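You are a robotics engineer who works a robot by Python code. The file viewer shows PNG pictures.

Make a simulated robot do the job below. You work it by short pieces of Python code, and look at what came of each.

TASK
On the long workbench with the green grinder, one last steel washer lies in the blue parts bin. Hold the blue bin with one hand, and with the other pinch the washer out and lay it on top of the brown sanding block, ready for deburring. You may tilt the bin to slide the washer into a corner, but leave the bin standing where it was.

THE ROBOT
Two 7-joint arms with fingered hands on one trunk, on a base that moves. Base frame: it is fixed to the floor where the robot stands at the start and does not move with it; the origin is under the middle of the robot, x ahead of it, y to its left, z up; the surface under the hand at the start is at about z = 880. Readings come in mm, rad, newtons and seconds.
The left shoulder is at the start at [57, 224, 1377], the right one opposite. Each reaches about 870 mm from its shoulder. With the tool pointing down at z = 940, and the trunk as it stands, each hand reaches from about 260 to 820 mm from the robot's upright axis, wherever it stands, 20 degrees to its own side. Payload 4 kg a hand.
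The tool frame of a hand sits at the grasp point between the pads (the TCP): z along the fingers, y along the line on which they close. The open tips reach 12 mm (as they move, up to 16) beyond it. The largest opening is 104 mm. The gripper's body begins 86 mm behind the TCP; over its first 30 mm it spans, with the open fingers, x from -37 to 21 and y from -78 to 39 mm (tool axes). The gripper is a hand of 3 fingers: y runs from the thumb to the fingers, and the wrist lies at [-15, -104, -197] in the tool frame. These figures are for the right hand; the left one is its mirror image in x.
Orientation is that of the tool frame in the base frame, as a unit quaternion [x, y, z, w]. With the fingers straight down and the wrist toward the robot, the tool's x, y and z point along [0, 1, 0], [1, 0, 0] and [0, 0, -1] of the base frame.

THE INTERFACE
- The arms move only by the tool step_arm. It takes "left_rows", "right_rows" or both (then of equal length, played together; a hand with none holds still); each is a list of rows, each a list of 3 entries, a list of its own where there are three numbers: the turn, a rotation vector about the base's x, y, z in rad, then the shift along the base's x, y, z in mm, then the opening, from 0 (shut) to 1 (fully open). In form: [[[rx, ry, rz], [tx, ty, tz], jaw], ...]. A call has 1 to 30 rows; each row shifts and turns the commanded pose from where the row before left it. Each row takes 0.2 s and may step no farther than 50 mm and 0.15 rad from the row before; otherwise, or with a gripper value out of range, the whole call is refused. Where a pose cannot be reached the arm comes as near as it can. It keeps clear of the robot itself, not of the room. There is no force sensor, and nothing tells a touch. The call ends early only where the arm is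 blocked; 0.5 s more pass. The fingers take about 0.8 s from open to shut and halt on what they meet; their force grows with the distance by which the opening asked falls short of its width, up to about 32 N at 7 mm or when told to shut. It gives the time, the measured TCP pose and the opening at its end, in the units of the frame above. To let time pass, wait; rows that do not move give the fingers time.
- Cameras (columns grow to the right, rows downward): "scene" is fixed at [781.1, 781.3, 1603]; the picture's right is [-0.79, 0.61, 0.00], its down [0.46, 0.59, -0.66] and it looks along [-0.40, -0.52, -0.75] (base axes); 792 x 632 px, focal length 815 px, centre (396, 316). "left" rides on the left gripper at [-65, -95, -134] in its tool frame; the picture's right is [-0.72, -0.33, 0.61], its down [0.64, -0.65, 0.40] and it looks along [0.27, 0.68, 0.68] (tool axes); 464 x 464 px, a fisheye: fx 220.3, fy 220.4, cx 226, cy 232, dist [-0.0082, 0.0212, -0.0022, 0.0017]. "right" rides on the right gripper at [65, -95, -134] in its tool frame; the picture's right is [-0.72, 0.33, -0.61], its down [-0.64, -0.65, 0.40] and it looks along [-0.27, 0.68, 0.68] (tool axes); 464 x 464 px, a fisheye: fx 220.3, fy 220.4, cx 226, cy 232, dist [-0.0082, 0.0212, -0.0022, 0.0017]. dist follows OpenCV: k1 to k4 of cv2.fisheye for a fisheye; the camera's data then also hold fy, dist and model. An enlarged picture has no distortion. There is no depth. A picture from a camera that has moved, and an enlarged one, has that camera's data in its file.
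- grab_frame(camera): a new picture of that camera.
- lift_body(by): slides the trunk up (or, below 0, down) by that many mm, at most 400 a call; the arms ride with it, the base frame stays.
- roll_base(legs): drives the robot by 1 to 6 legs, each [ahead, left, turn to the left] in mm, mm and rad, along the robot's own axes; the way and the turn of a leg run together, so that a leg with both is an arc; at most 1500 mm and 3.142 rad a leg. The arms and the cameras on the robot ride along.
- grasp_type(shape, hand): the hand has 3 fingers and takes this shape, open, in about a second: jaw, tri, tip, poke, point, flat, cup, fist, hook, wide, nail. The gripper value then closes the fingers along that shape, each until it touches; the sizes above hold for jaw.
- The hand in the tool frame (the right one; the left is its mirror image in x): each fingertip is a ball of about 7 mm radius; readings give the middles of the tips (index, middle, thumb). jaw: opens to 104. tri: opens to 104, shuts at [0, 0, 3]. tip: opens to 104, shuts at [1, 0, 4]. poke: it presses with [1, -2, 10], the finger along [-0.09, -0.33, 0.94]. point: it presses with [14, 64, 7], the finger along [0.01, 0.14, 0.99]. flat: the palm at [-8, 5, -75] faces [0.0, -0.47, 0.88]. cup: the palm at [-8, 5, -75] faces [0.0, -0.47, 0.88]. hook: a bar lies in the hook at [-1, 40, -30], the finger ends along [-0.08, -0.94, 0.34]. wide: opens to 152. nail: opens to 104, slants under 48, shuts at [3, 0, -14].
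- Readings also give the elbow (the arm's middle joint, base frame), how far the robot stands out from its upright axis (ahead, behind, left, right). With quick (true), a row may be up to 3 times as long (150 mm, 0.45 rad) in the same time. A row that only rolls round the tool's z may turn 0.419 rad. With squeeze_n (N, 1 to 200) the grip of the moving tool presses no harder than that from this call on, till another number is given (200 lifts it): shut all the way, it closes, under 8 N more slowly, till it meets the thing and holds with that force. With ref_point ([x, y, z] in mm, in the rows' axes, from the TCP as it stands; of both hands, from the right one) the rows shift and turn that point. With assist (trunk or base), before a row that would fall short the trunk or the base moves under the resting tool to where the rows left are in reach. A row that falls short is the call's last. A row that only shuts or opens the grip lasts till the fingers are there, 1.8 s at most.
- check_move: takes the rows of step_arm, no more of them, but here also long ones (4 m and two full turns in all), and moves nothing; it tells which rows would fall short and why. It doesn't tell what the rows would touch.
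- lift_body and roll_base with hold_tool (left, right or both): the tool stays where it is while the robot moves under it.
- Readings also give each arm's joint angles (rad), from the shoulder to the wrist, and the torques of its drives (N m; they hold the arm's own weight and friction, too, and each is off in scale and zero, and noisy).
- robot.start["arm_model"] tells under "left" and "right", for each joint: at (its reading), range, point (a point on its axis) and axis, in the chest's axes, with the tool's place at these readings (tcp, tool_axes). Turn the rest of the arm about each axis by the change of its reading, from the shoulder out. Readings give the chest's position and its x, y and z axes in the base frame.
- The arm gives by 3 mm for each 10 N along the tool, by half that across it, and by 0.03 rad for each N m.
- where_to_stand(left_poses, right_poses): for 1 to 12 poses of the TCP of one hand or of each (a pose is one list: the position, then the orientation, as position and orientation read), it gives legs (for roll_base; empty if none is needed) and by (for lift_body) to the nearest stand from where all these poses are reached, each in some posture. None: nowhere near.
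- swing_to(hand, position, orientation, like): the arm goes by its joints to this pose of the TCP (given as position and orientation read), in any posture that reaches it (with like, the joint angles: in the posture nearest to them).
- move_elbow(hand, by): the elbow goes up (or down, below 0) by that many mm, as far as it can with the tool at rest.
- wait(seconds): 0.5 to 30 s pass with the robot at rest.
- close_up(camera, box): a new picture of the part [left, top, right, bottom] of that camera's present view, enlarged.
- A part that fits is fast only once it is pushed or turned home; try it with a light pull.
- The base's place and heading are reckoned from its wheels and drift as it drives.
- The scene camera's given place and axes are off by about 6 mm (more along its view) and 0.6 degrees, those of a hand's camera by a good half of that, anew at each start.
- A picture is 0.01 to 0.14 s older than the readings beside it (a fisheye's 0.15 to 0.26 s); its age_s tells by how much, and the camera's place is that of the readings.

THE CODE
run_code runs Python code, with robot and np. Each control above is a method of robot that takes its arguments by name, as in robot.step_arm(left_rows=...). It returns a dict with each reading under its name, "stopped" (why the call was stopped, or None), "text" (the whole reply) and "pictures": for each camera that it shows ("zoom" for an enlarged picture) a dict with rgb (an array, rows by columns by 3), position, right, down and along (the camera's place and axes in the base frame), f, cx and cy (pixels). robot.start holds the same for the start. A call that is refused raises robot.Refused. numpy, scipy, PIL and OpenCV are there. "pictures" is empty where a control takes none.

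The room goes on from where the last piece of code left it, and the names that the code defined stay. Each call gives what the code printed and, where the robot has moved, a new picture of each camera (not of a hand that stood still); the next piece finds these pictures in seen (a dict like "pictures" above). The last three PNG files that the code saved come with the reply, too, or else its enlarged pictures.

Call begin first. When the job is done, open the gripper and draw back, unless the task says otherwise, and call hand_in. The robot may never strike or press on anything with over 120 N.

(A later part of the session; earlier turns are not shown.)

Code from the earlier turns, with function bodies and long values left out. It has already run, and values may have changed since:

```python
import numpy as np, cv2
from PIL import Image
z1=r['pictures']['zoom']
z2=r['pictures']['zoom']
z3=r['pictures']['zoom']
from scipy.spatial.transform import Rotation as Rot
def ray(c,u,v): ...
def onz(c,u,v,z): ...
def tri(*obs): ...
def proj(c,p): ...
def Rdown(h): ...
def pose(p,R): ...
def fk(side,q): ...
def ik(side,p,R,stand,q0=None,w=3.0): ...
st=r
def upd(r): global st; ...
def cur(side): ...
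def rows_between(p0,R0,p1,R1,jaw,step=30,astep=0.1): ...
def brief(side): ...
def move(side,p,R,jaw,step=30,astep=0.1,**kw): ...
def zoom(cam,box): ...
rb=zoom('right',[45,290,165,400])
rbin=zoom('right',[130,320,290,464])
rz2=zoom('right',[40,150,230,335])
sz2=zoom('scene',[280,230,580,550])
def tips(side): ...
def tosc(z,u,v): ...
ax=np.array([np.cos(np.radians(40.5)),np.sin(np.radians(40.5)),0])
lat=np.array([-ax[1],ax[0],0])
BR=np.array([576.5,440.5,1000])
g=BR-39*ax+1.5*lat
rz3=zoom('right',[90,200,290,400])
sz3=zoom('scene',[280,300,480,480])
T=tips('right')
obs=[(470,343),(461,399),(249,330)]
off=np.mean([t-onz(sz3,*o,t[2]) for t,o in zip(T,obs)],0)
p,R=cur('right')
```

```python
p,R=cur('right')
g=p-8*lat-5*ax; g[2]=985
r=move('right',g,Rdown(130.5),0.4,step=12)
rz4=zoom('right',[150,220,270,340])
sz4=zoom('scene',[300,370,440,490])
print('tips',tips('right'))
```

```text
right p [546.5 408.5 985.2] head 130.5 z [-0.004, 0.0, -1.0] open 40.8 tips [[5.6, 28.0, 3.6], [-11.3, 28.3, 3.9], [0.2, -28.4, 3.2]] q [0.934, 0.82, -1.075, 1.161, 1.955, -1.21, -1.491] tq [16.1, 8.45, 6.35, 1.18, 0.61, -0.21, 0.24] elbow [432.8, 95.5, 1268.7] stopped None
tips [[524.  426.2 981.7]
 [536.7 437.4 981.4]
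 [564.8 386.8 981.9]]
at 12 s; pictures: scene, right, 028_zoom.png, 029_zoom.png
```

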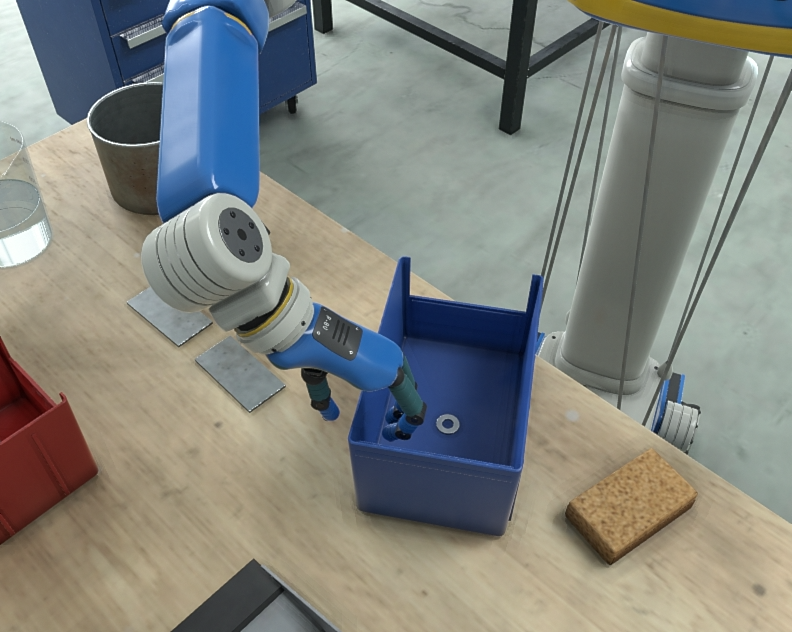

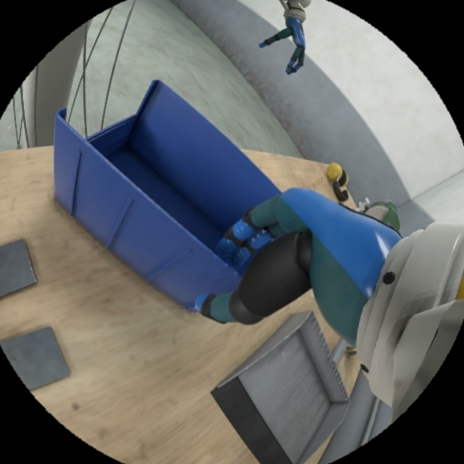

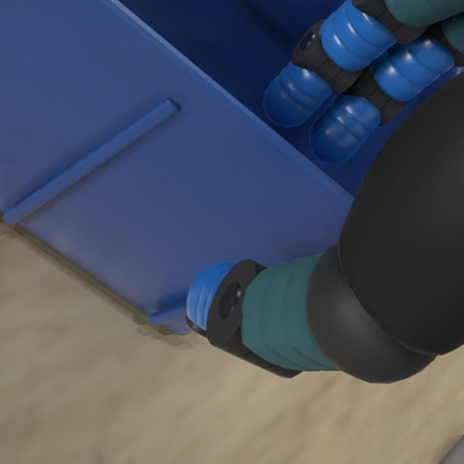

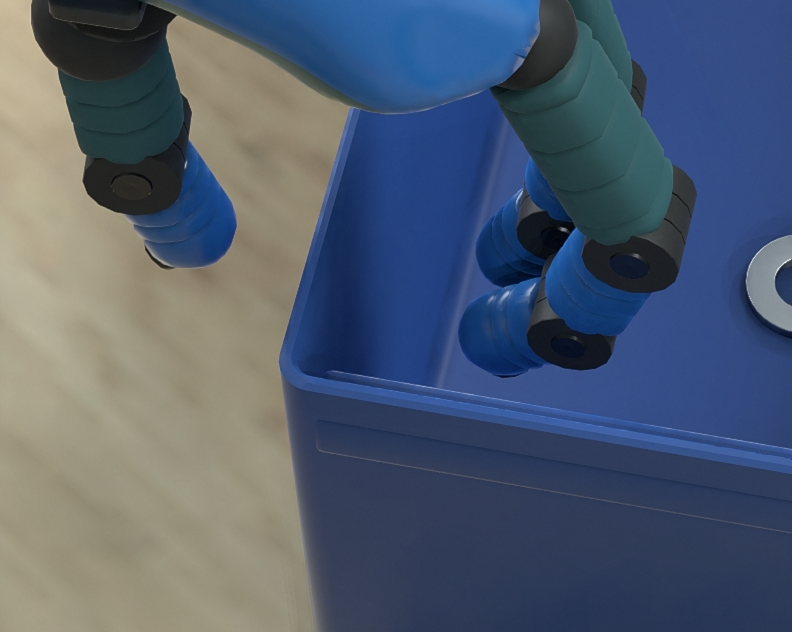

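```python
T=tips('right')
obs=[(512,250),(497,336),(197,230)]
for t,o in zip(T,obs):
    print(t, proj(sz4,t), o, t-onz(sz4,*o,t[2]))
off=np.mean([t-onz(sz4,*o,t[2]) for t,o in zip(T,obs)],0); print('off',off)
p,R=cur('right')
for z in (992,996,1000,1004):
    w=[onz(sz4,u,v,z)+off for u,v in [(287,365),(320,230),(353,112)]]
    print(z,[float(round((a-p)@lat,1)) for a in w],[float(round((a-p)@ax,1)) for a in w])
    w=[onz(rz4,u,v,z) for u,v in [(115,2),(240,104),(350,196)]]
    print('   ',[float(round((a-p)@lat,1)) for a in w],[float(round((a-p)@ax,1)) for a in w])
q=tri((rz3,219,121),(rz2,295,305),(rz4,175,105)); print(q,(q[0]-p)@lat,(q[0]-p)@ax)
print([proj(rz4,t) for t in T])
```

```text
[524.  426.2 981.7] [455.  179.9] (512, 250) [ -1.1 -17.9   0. ]
[536.7 437.4 981.4] [435.7 259.6] (497, 336) [ -1.1 -19.    0. ]
[564.8 386.8 981.9] [137.5 150.1] (197, 230) [ -1.4 -20.5   0. ]
off [ -1.2 -19.1   0. ]
992 [-3.4, -4.5, -4.7] [30.7, 3.1, -22.4]
    [7.4, 7.8, 7.8] [-56.0, -21.1, 13.5]
996 [-2.6, -3.7, -3.9] [33.2, 5.7, -19.5]
    [4.2, 4.6, 4.5] [-56.3, -22.5, 11.1]
1000 [-1.8, -2.9, -3.1] [35.6, 8.4, -16.7]
    [1.0, 1.4, 1.3] [-56.6, -23.9, 8.6]
1004 [-1.1, -2.1, -2.3] [38.1, 11.0, -13.9]
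    [-2.2, -1.8, -1.9] [-56.9, -25.3, 6.1]
(array([521.4, 389.4, 983.9]), [1.3, 0.7, 0.6]) 1.7864628478952302 -31.4335078189706
[array([292.3,  99.9]), array([338.7, 139.7]), array([221.5, 309.7])]
at 12 s; pictures: none, as the robot has not moved
```

```python
r=upd(robot.step_arm(right_rows=[[[0,0,0],(-1.5*lat+[0,0,-4]).tolist(),0.3],[[0,0,0],[0,0,0],0.2],[[0,0,0],[0,0,0],0.12]],squeeze_n=15)); brief('right')
r=upd(robot.step_arm(right_rows=[[[0,0,0],[0,0,0],0.0],[[0,0,0],[0,0,0],0.0]],squeeze_n=15)); brief('right')
sz5=zoom('scene',[330,240,570,550])
rz5=zoom('right',[150,220,270,340])
```

```text
right p [548.7 407.8 981.2] head 130.5 z [-0.004, 0.0, -1.0] open 11.0 tips [[6.6, 13.8, 3.8], [-10.5, 12.1, 3.8], [-0.5, -15.0, 2.7]] q [0.932, 0.813, -1.073, 1.145, 1.953, -1.211, -1.503] tq [15.94, 8.65, 6.55, 1.21, 0.59, -0.17, 0.19] elbow [433.1, 95.8, 1267.9] stopped None
right p [548.7 407.9 981.6] head 130.5 z [-0.004, 0.0, -1.0] open 0.2 tips [[5.7, 5.6, 4.3], [-10.6, 6.9, 4.3], [0.3, -6.8, 3.1]] q [0.932, 0.813, -1.073, 1.147, 1.955, -1.211, -1.501] tq [16.94, 9.35, 7.14, 1.4, 0.7, -0.25, 0.16] elbow [433.1, 95.8, 1267.9] stopped None
at 15 s; pictures: scene, right, 033_zoom.png, 034_zoom.png
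```

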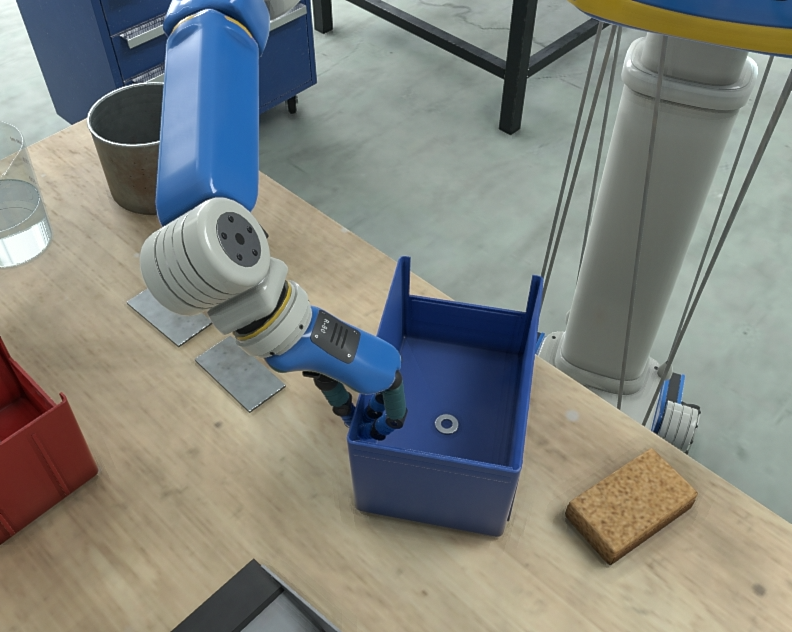

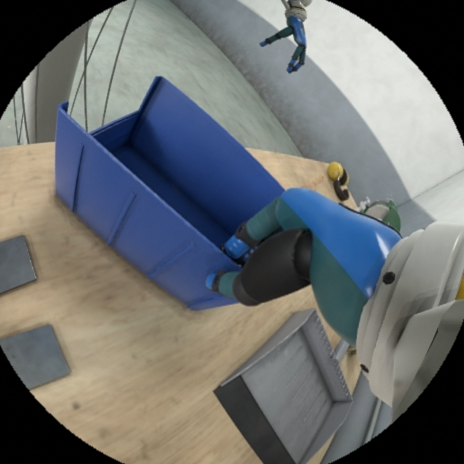

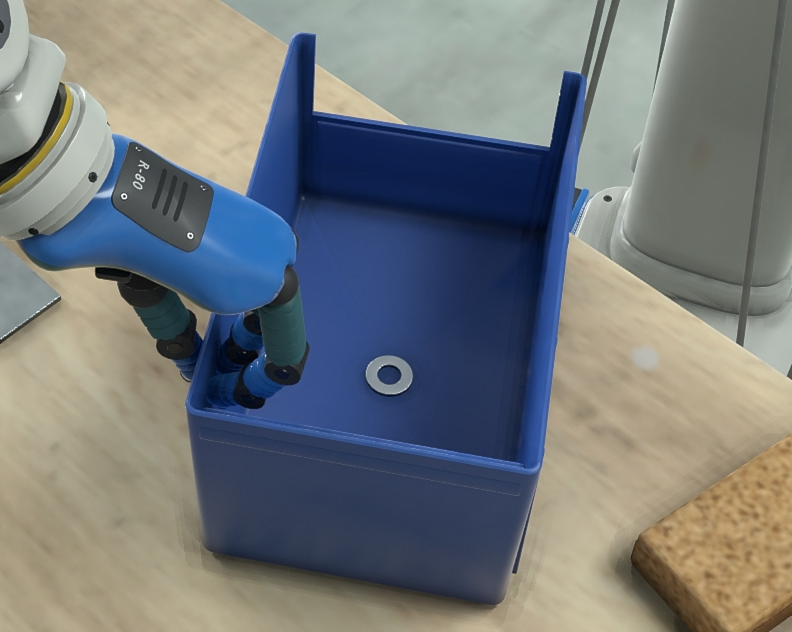

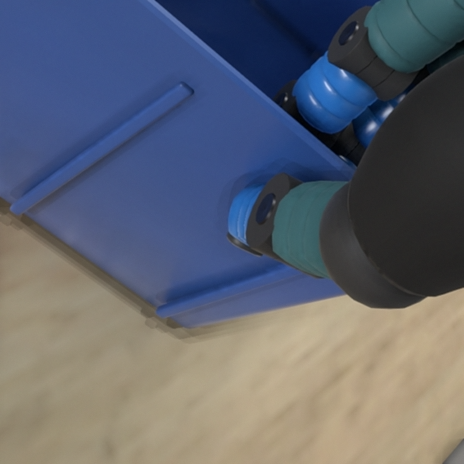

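```python
r=upd(robot.grasp_type(shape='nail',hand='left')); brief('left'); brief('right')
p0,R0=cur('left')
rows=rows_between(p0,R0,[370,605,1086],Rdown(25),0.33)
rows+=rows_between(np.array([370,605,1086.]),Rdown(25),[425,420,1086],Rdown(25),0.33,step=50)
rows+=rows_between(np.array([425,420,1086.]),Rdown(25),[442,420,880],Rdown(25),0.33,step=50)
print(len(rows),robot.check_move(left_rows=rows)['text'])
```

```text
left p [  22.8  781.4 1086.2] head 29.1 z [-0.001, -0.002, -1.0] open 103.2 tips [[-0.4, 57.6, 3.1], [8.8, -2.6, -44.2], [0.8, -58.4, 1.9]] q [-0.705, 0.716, 0.581, 2.51, 0.941, -1.255, 0.136] tq [-1.82, 6.76, 4.27, 3.3, -0.01, 0.33, -0.08] elbow [-354.8, 605.8, 1196.8] stopped None
right p [548.8 407.8 981.7] head 130.5 z [-0.004, 0.0, -1.0] open 0.2 tips [[5.7, 5.6, 4.3], [-10.6, 6.9, 4.3], [0.3, -6.8, 3.1]] q [0.932, 0.815, -1.073, 1.147, 1.953, -1.211, -1.501] tq [16.68, 9.06, 6.99, 1.16, 0.73, -0.17, 0.18] elbow [433.1, 95.8, 1267.9] stopped None
22 left hand would fall short: row 3, 10, 11, 12, 13, 14, 15, 16, 17, 18, 19, 20, 21, 22 (row 3: joint 1, 4 at its end (1 is at the shoulder); short by 28.0 mm and 0.017 rad; another posture of the arm reaches the last pose; with assist the robot looks for a place from which the rows are in reach)
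left fingertips at the last pose, as now bent (base frame): [[494.0, 442.0, 878.0], [435.0, 425.0, 926.0], [388.0, 393.0, 879.0]]
at 16 s; pictures: scene
```

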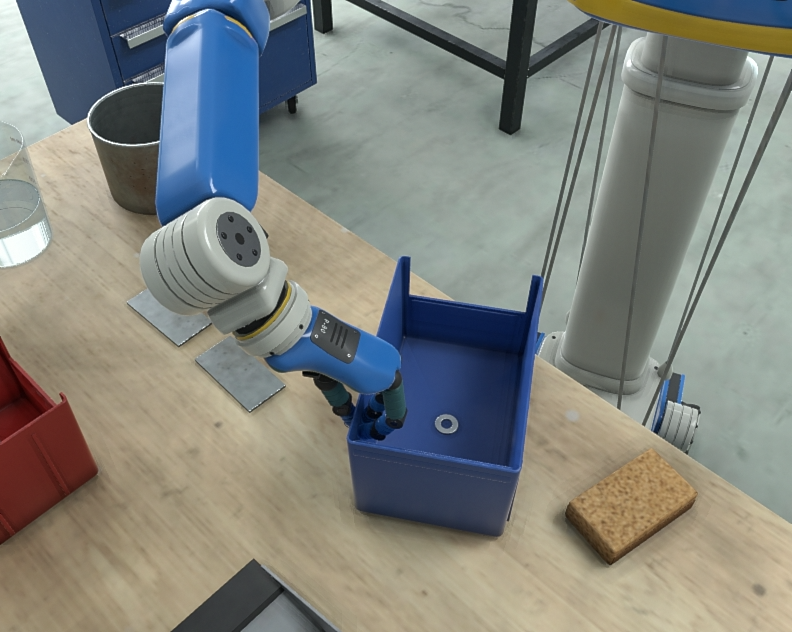

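```python
stand=(-48,283,29.1,1372)
q,e,mg,pts=ik('left',[230,760,1110],Rdown(25),stand,q0=[0.9,0.8,-1.2,1.9,0.4,-1.2,1.3]); print(q.round(2).tolist(),e,mg,pts[3])
# path of a plain joint interpolation
qa=np.array(st['left_joint angles']); Rb=Rot.from_euler('z',29.1,degrees=True)
for s in np.linspace(0,1,6):
    a,_,pp=fk('left',qa+(q-qa)*s); print(Rb.apply(a)+[-48,283,1372], Rb.apply(pp[3])+[-48,283,1372])
r=upd(robot.swing_to(hand='left',position=[230,760,1110],orientation=Rdown(25).as_quat().tolist(),like=q.tolist())); brief('left'); brief('right')
print(r['text'])
```

```text
[0.32, 1.42, -0.49, 2.3, 0.85, -1.1, 0.95] 0.03508391468193055 0.21214817875717795 [-178.7  819.7 1329.6]
[  22.5  776.9 1087.5] [-354.1  603.4 1197. ]
[ 101.3  755.2 1090.5] [-313.7  668.3 1192.9]
[ 158.8  734.4 1095.3] [-270.8  724.3 1207. ]
[ 196.8  724.3 1098.7] [-231.   769.1 1237.1]
[ 219.5  731.9 1102.1] [-199.1  801.1 1279.6]
[ 230.  760. 1110.] [-178.7  819.7 1329.6]
left p [ 229.   760.3 1110. ] head 24.7 z [0.001, -0.003, -1.0] open 103.8 tips [[-0.5, 57.8, 2.5], [8.9, -3.4, -46.7], [0.4, -59.6, 1.9]] q [0.302, 1.415, -0.454, 2.321, 0.85, -1.124, 0.948] tq [7.98, 9.84, 6.35, 1.37, -0.26, 0.07, -0.13] elbow [-180.9, 822.6, 1324.8] stopped None
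right p [548.7 407.7 981. ] head 130.5 z [-0.004, 0.0, -1.0] open 0.2 tips [[4.4, 6.4, 3.5], [-10.6, 6.9, 4.3], [-1.8, -6.6, 1.6]] q [0.932, 0.822, -1.072, 1.159, 1.955, -1.211, -1.496] tq [16.37, 8.68, 6.86, 1.04, 0.73, -0.26, 0.19] elbow [433.4, 95.2, 1263.8] stopped None
clock: 19.2
left_position: [229.0, 760.3, 1110.0]
left_orientation: [0.539, 0.842, -0.001, 0.001]
left_opening: 103.8
left_shape: nail
left_fingertips: [[-0.5, 57.8, 2.5], [8.9, -3.4, -46.7], [0.4, -59.6, 1.9]]
left_joint angles: [0.302, 1.415, -0.454, 2.321, 0.85, -1.124, 0.948]
left_joint torques: [7.98, 9.84, 6.35, 1.37, -0.26, 0.07, -0.13]
left_elbow: [-180.9, 822.6, 1324.8]
right_position: [548.7, 407.7, 981.0]
right_orientation: [-0.346, 0.938, 0.001, -0.002]
right_opening: 0.2
right_shape: jaw
right_fingertips: [[4.4, 6.4, 3.5], [-10.6, 6.9, 4.3], [-1.8, -6.6, 1.6]]
right_joint angles: [0.932, 0.822, -1.072, 1.159, 1.955, -1.211, -1.496]
right_joint torques: [16.37, 8.68, 6.86, 1.04, 0.73, -0.26, 0.19]
right_elbow: [433.4, 95.2, 1263.8]
trunk travel left (down, up): [-788.0, 152.0]
robot x, y, heading: [-49.7, 285.0, 0.507]
stands out: [667.0, 331.0, 607.0, 471.0]
chest position: [-45.7, 285.9, 1368.8]
chest axes: [[0.8735, 0.4869, -0.0026], [-0.4869, 0.8735, -0.0004], [0.0021, 0.0016, 1.0]]
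at 19 s; pictures: scene, left
```

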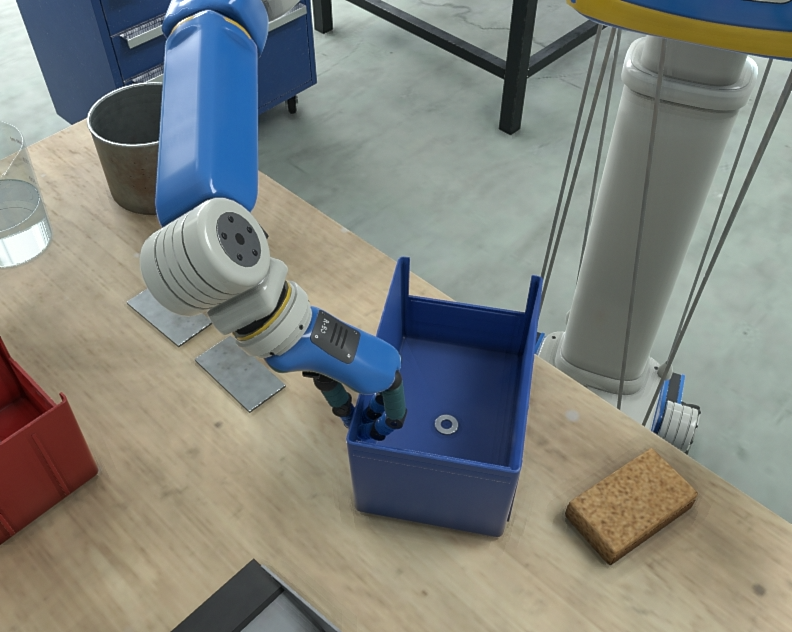

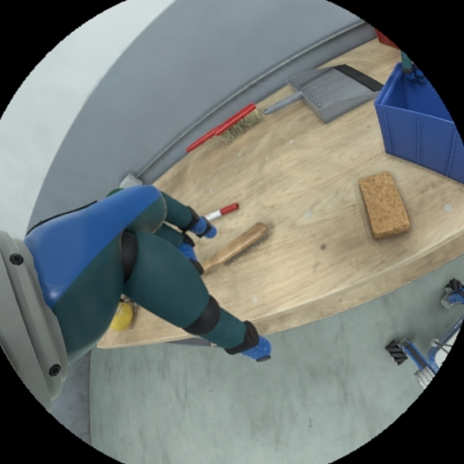

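```python
lb1=zoom('left',[340,160,430,250])
r=move('left',[370,610,1060],Rdown(25),0.33,step=20); brief('right')
lb2=zoom('left',[190,190,350,350])
s6=zoom('scene',[480,250,792,560])
```

```text
left p [ 371.5  609.9 1059.9] head 25.3 z [-0.002, -0.003, -1.0] open 34.0 tips [[-1.9, 23.9, -13.6], [8.9, -3.4, -46.7], [-1.1, -24.7, -15.9]] q [0.695, 0.716, -0.867, 2.082, 0.443, -1.531, 1.11] tq [11.54, 3.99, 5.95, 3.18, -0.4, 0.15, -0.12] elbow [16.2, 766.7, 1200.0] stopped None
right p [549.7 406.4 981.2] head 130.6 z [0.0, 0.0, -1.0] open 0.2 tips [[4.4, 6.4, 3.5], [-11.5, 6.2, 3.4], [-1.8, -6.6, 1.6]] q [0.932, 0.822, -1.075, 1.162, 1.948, -1.208, -1.491] tq [16.46, 8.47, 7.2, 1.29, 0.74, -0.3, 0.13] elbow [432.1, 92.9, 1265.9] stopped None
at 23 s; pictures: scene, left, 041_zoom.png, 043_zoom.png, 044_zoom.png
```

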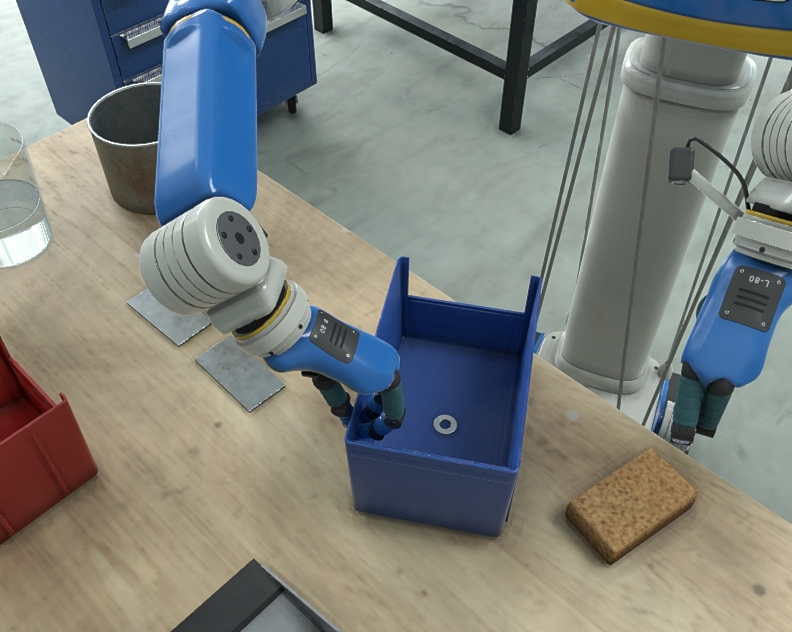

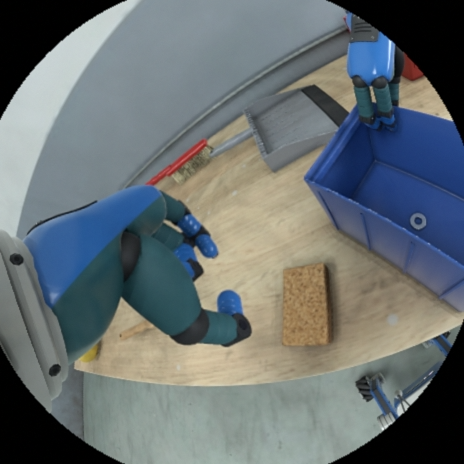

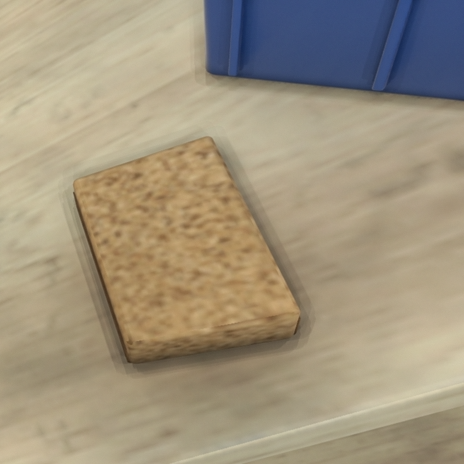

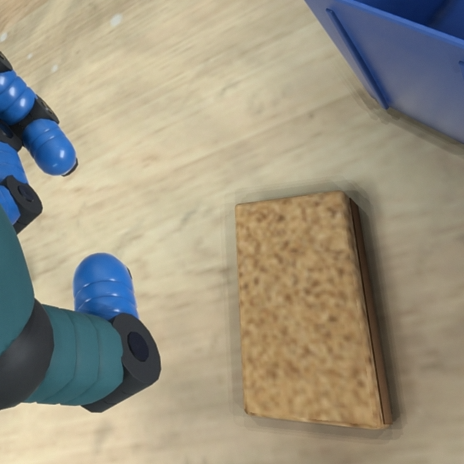

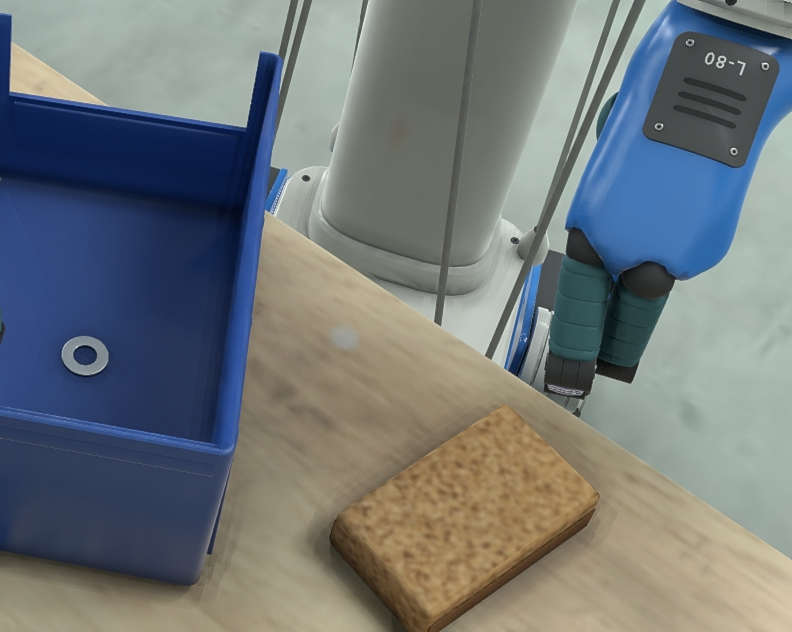

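```python
C=[tri((lb1,74,180),(lb2,236,205)),tri((lb1,211,137),(lb2,344,192)),tri((lb1,298,312),(lb2,382,427)),tri((lb1,129,340),(lb2,246,412))]
print(C); blk=np.mean([c[0] for c in C],0); print('block',blk)
print('block bottom',tri((lb1,295,335),(lb2,392,424)))
lc2=seen['left']
r=move('left',[425,415,1075],Rdown(25),0.33,step=20); brief('right')
lw1=zoom('left',[220,180,380,340])
```

```text
[(array([419.7, 625.8, 912.8]), [0.3, 0.3]), (array([414.2, 566.1, 912. ]), [0.1, 0.1]), (array([308.7, 574.4, 910.7]), [0.8, 0.8]), (array([313.7, 633.9, 914.8]), [0.5, 0.5])]
block [364.1 600.1 912.6]
block bottom (array([308.9, 574.2, 887. ]), [0.4, 0.4])
left p [ 424.7  414.1 1075.8] head 24.7 z [-0.003, 0.007, -1.0] open 34.0 tips [[-1.9, 23.9, -13.6], [8.9, -3.4, -46.7], [-1.1, -24.7, -15.9]] q [0.937, 0.195, -1.084, 1.831, 0.311, -1.777, 1.33] tq [12.04, -0.43, 5.65, 3.72, -0.5, -0.11, -0.09] elbow [147.1, 644.6, 1195.9] stopped None
right p [550.8 405.4 980.2] head 130.6 z [0.0, 0.0, -1.0] open 0.2 tips [[5.9, 6.3, 4.2], [-11.5, 6.2, 3.4], [-0.4, -7.1, 3.0]] q [0.932, 0.822, -1.075, 1.162, 1.948, -1.208, -1.489] tq [16.08, 8.12, 7.29, 0.93, 0.73, -0.24, 0.16] elbow [432.1, 92.9, 1265.9] stopped None
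at 26 s; pictures: scene, left, 047_zoom.png
```

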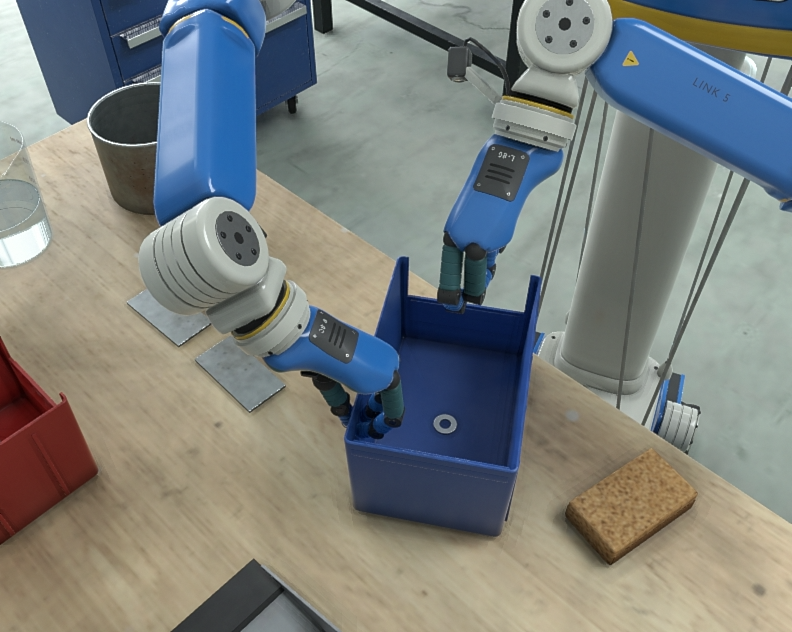

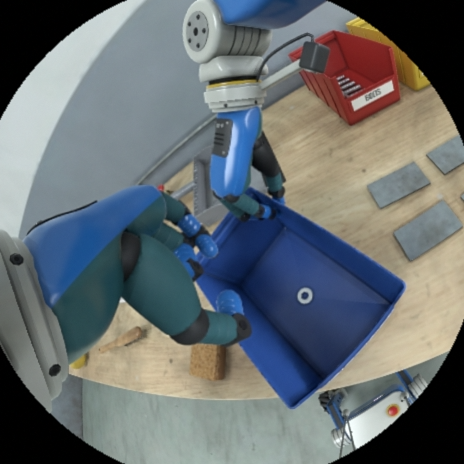

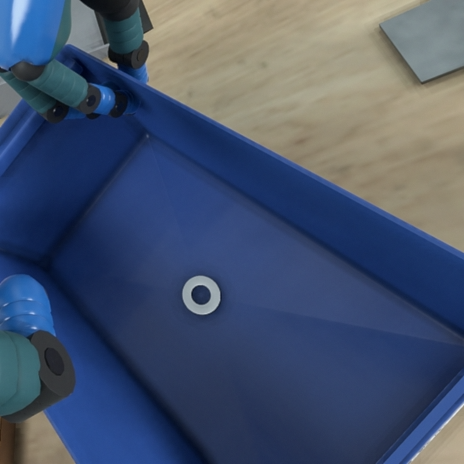

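```python
print('washer',tri((lc2,418,221),(lw1,201.5,295)), onz(lw1,201.5,295,887))
r=upd(robot.move_elbow(hand='left',by=110)); brief('left')
r=move('left',[428,412,985],Rdown(25),0.33,step=15); brief('right')
lw2=zoom('left',[210,220,330,340])
s7=zoom('scene',[330,150,600,500])
```

```text
washer (array([441., 417., 885.]), [0.2, 0.2]) [440.7 416.5 887. ]
left p [ 424.7  414.  1075.7] head 24.9 z [-0.003, 0.007, -1.0] open 34.0 tips [[-1.9, 23.9, -13.6], [8.9, -3.4, -46.7], [-1.1, -24.7, -15.9]] q [1.302, 0.332, -1.393, 1.84, 0.649, -1.588, 1.695] tq [13.31, 2.73, 7.01, 1.56, -0.58, -0.21, -0.12] elbow [188.8, 679.3, 1301.9] stopped None
left p [427.8 411.8 983.7] head 24.9 z [0.003, 0.001, -1.0] open 34.0 tips [[-1.9, 23.9, -13.6], [8.9, -3.4, -46.7], [-1.1, -24.7, -15.9]] q [1.178, 0.262, -1.518, 1.689, 0.492, -1.45, 1.728] tq [13.08, 1.48, 6.43, 2.38, -0.64, -0.25, -0.07] elbow [179.7, 659.2, 1255.8] stopped None
right p [550.8 405.5 980.2] head 130.6 z [-0.001, -0.003, -1.0] open 0.0 tips [[5.9, 6.3, 4.2], [-11.2, 7.7, 2.6], [0.1, -6.2, 3.1]] q [0.934, 0.824, -1.075, 1.166, 1.948, -1.208, -1.487] tq [16.27, 8.44, 6.94, 1.17, 0.75, -0.21, 0.18] elbow [432.1, 92.9, 1265.9] stopped None
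at 29 s; pictures: scene, left, 051_zoom.png, 052_zoom.png
```

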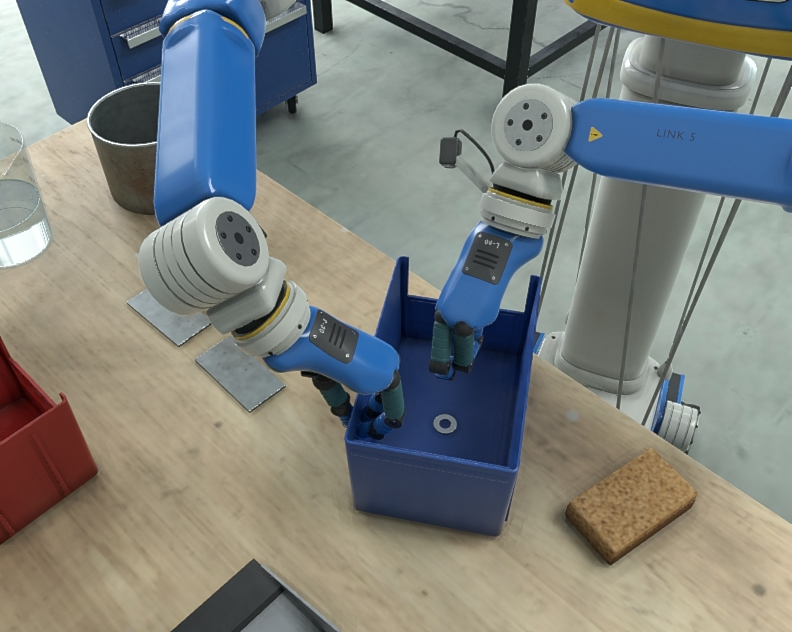

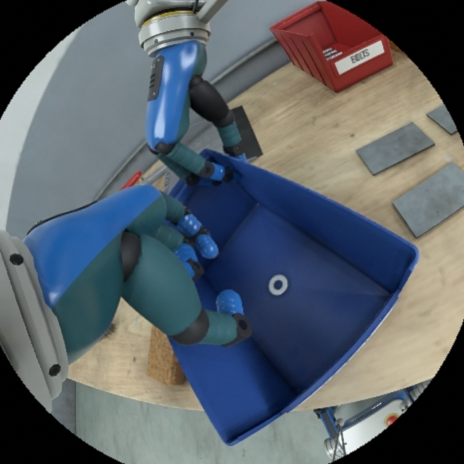

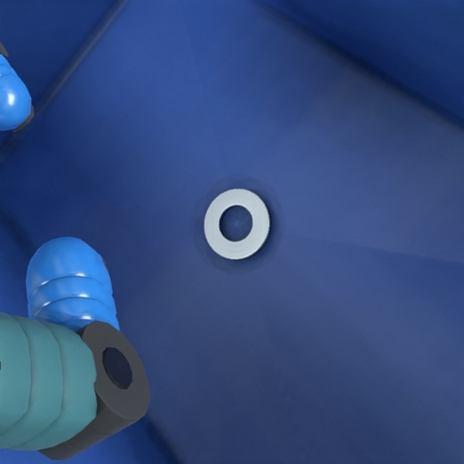

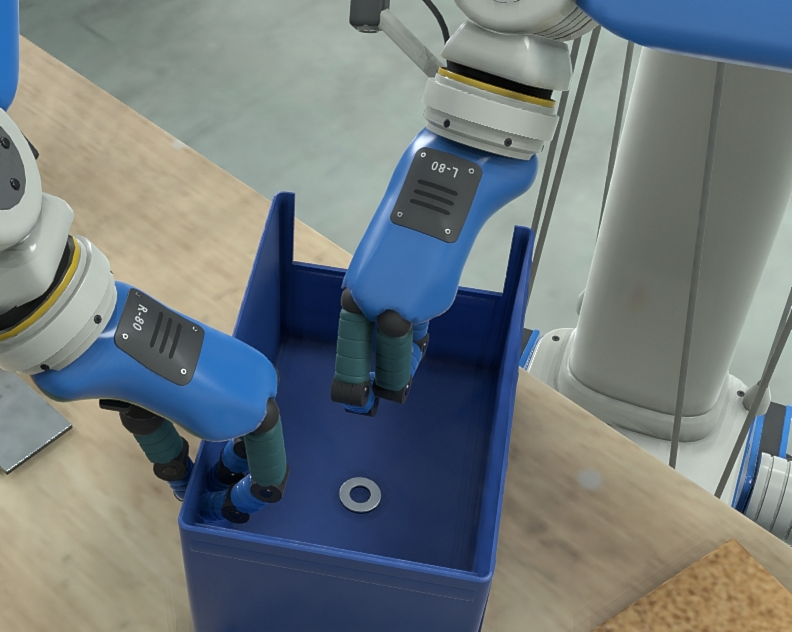

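```python
lc3=seen['left']
w,e=tri((lc2,418,221),(lw1,201.5,295),(lw2,236.5,223)); print(w,e, tri((lw1,201.5,295),(lw2,236.5,223)))
def fit_washer(c,z,thr=130,seed=None):
    g=c['rgb'][:,:,0].astype(float)
    m=(g>thr).astype(np.uint8)
    n,lab,stats,cen=cv2.connectedComponentsWithStats(m)
    i=min([k for k in range(1,n) if stats[k,4]>200],key=lambda k:np.hypot(*(cen[k]-seed)))
    cs,_=cv2.findContours((lab==i).astype(np.uint8),cv2.RETR_CCOMP,cv2.CHAIN_APPROX_NONE)
    out=[]
    for cc in cs:
        if len(cc)<20: continue
        P=np.array([onz(c,u,v,z) for u,v in cc[:,0,:]])[:,:2]
        A=np.c_[2*P,np.ones(len(P))]; s=np.linalg.lstsq(A,(P**2).sum(1),rcond=None)[0]
        out.append((s[:2],2*np.sqrt(s[2]+s[:2]@s[:2])))
    return out
print(fit_washer(lw2,w[2],seed=(236,223)), fit_washer(lw1,w[2],seed=(201,295)))
FL=tri((lc3,228,445),(lc2,465,405)) 
for z in (998,1003):
    for nm,uv in [('FL',(228,445)),('Lwall',(178,360)),('FR',(417,250)),('Rwall',(330,200))]:
        a=onz(lc3,*uv,z); print(z,nm,a,round((a-w)@lat,1),round((a-w)@ax,1))
print([proj(lw2,t) for t in tips('left')])
```

```text
[441.9 416.9 884.9] [1.1, 0.7, 1.7] (array([440.4, 414.1, 892.5]), [1.1, 1.1])
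[(array([443.8, 417.4]), np.float64(23.882084130994333)), (array([443.9, 417.4]), np.float64(13.077410019501787))] [(array([441.7, 417.7]), np.float64(23.334140807177665)), (array([441.7, 417.8]), np.float64(13.433753261932202))]
998 FL [301.8 404.1 998. ] 81.3 -114.8
998 Lwall [359.1 454.4 998. ] 82.3 -38.6
998 FR [404.8 283.5 998. ] -77.3 -114.8
998 Rwall [453.3 323.2 998. ] -78.6 -52.2
1003 FL [ 304.7  400.3 1003. ] 76.5 -115.1
1003 Lwall [ 359.5  448.5 1003. ] 77.5 -42.1
1003 FR [ 403.3  284.7 1003. ] -75.4 -115.1
1003 Rwall [ 449.8  322.8 1003. ] -76.7 -55.1
[array([18.4, 91.7]), array([-90.6, 163.4]), array([ 78.3, 260. ])]
at 29 s; pictures: none, as the robot has not moved
```

```python
def mid_tool(side='left'):
    f=np.array(st[side+'_fingertips']); return (f[0]+f[2])/2
H=29
W=np.array([442.8,416.5,886])
g=W-Rdown(H).apply(mid_tool()); print(g)
r=move('left',[g[0]-4,g[1]-3,945],Rdown(H),0.33,step=12)
r=move('left',[g[0],g[1],905],Rdown(H),0.33,step=10); brief('right')
lw3=zoom('left',[190,220,290,320])
s8=zoom('scene',[340,220,580,480])
```

```text
[442.4 418.  871.2]
left p [438.2 416.6 945.4] head 29.1 z [0.001, -0.003, -1.0] open 34.0 tips [[-1.9, 23.9, -13.6], [8.9, -3.4, -46.7], [-1.1, -24.7, -15.9]] q [1.126, 0.202, -1.55, 1.546, 0.45, -1.401, 1.77] tq [13.2, 0.51, 5.97, 2.54, -0.64, -0.28, -0.1] elbow [176.1, 646.9, 1234.3] stopped None
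left p [443.5 417.7 905.8] head 29.1 z [-0.001, -0.002, -1.0] open 34.0 tips [[-1.9, 23.9, -13.6], [8.9, -3.4, -46.7], [-1.1, -24.7, -15.9]] q [1.082, 0.157, -1.595, 1.424, 0.41, -1.318, 1.777] tq [12.99, 0.01, 5.61, 2.44, -0.61, -0.3, -0.03] elbow [172.9, 628.8, 1220.3] stopped None
right p [550.9 405.5 980.2] head 130.6 z [-0.001, -0.003, -1.0] open 0.6 tips [[5.9, 6.3, 4.2], [-11.2, 7.7, 2.6], [0.1, -6.2, 3.1]] q [0.932, 0.822, -1.077, 1.162, 1.946, -1.208, -1.489] tq [16.72, 8.44, 6.75, 0.95, 0.75, -0.27, 0.17] elbow [432.1, 92.9, 1265.9] stopped None
at 32 s; pictures: scene, left, 056_zoom.png, 057_zoom.png
```

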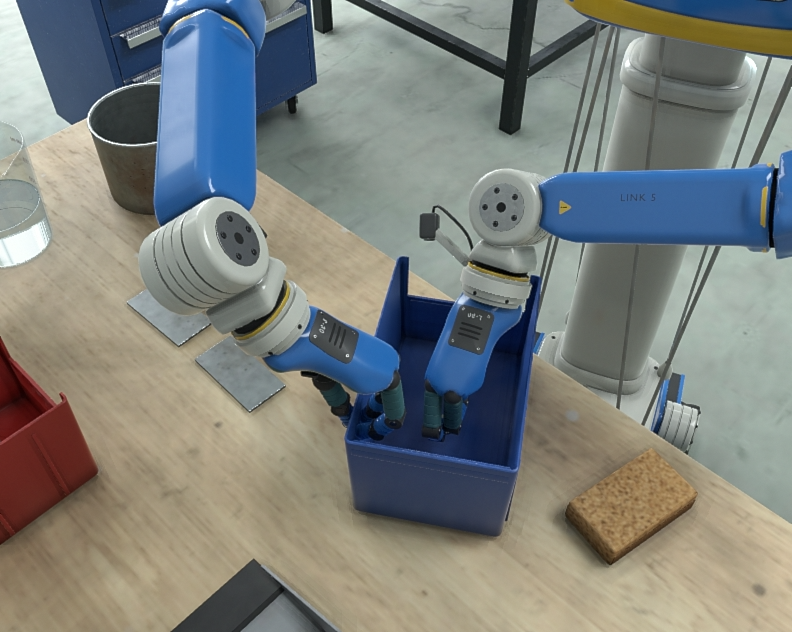

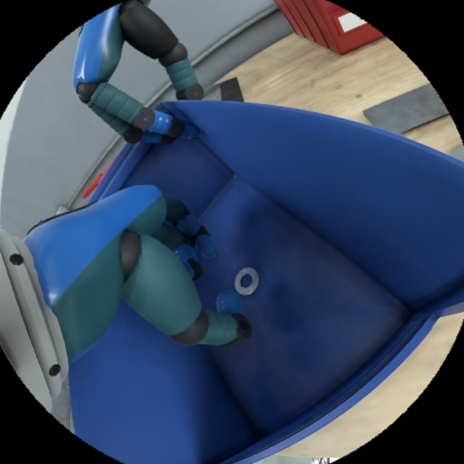

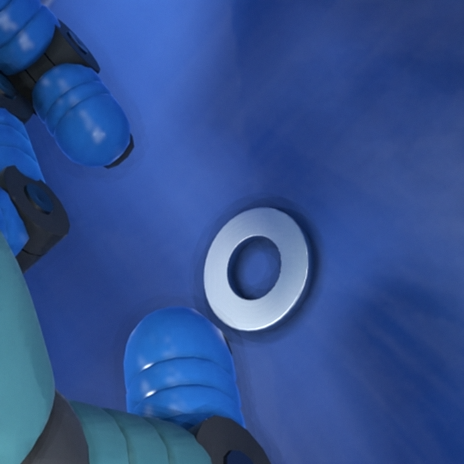

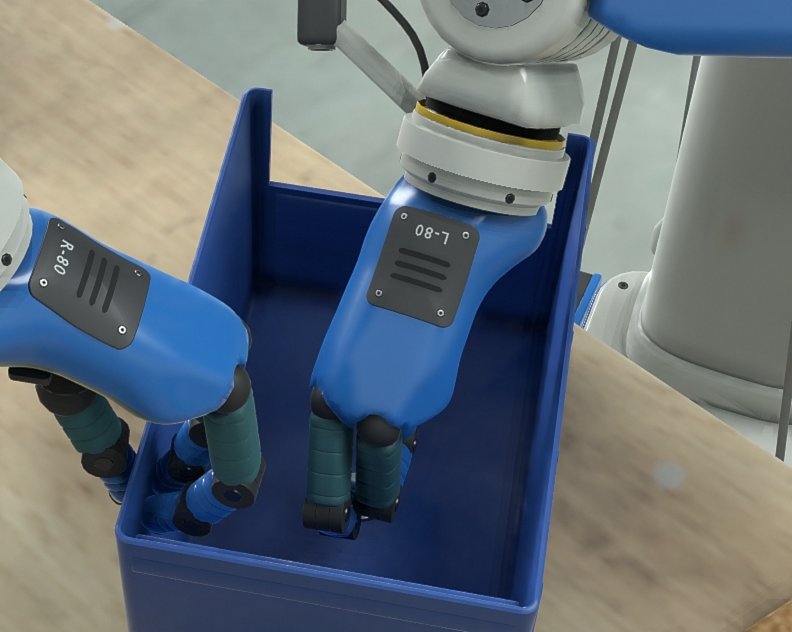

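```python
print(lw3['rgb'][268,215:320:6,0], lw3['rgb'][205:335:6,258,0])
for z in (883,886,889,892):
    print(z,fit_washer(lw3,z,thr=85,seed=(256,268)))
print('tri',tri((lw1,201.5,295),(lw2,236.5,223),(lw3,255,268.5)),tri((lw2,236.5,223),(lw3,255,268.5)))
print(tips('left'),[proj(lw3,t) for t in tips('left')])
def show(c,pts,name,scale=2):
    im=cv2.resize(np.ascontiguousarray(c['rgb']),None,fx=scale,fy=scale,interpolation=cv2.INTER_CUBIC)
    for p,rad in pts:
        u=proj(c,p); d=np.linalg.norm(np.array(p)-c['position'])
        cv2.circle(im,tuple(int(round(a*scale)) for a in u),max(2,int(rad*c['f']/d*scale)),(255,0,0),1)
    Image.fromarray(im).save(name)
show(lw3,[(t,7) for t in tips('left')]+[(t,0) for t in tips('left')],'ov.png')
```

```text
[176 180  88  18  36  53  55  55  59  53  47 111 119 123 129 137  24  32] [ 33  91 100 107 119 116  31  43  53  57  57  57  59  53  46  44 163 170 178 186 199  42]
883 [(array([441.6, 419.2]), np.float64(24.574581502829815)), (array([441.9, 419.2]), np.float64(13.190299905128056))]
886 [(array([440.6, 417.2]), np.float64(24.10560093976785)), (array([440.9, 417.2]), np.float64(12.938576624495829))]
889 [(array([439.7, 415.3]), np.float64(23.636620376796238)), (array([439.9, 415.3]), np.float64(12.686853343804392))]
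892 [(array([438.7, 413.3]), np.float64(23.16763981373454)), (array([438.9, 413.3]), np.float64(12.435130063218661))]
tri (array([441.1, 415.9, 887.8]), [0.6, 1.7, 1.1]) (array([440.8, 414.8, 889.5]), [1.4, 1.4])
[[465.3 427.7 919.4]
 [436.3 423.9 952.5]
 [422.5 404.8 921.7]] [array([114.5, 103.8]), array([-25.8, 192.4]), array([192.2, 317.5])]
at 32 s; pictures: ov.png
```

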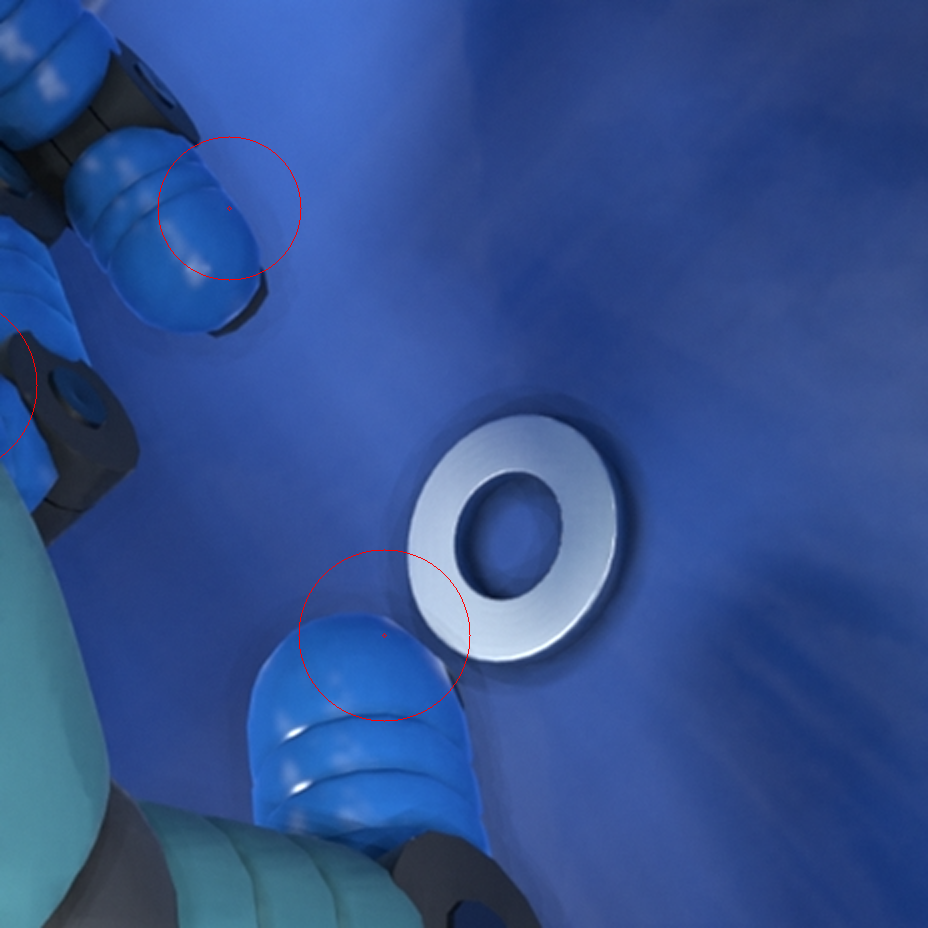

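```python
s0=robot.start
T0=np.array(s0['left_position'])+Rot.from_quat(s0['left_orientation']).apply(np.array(s0['left_fingertips']))
show(z2,[(t,7) for t in T0]+[(t,0) for t in T0],'ov0.png')
show(s0['pictures']['left'],[(t,7) for t in T0]+[(t,0) for t in T0],'ov1.png',scale=3)
print([proj(z2,t) for t in T0], lw3['f'])
```

```text
[array([140.8, 164.1]), array([117.3, 186.1]), array([245.6, 436.7])] 943.4
at 32 s; pictures: ov0.png, ov1.png
```

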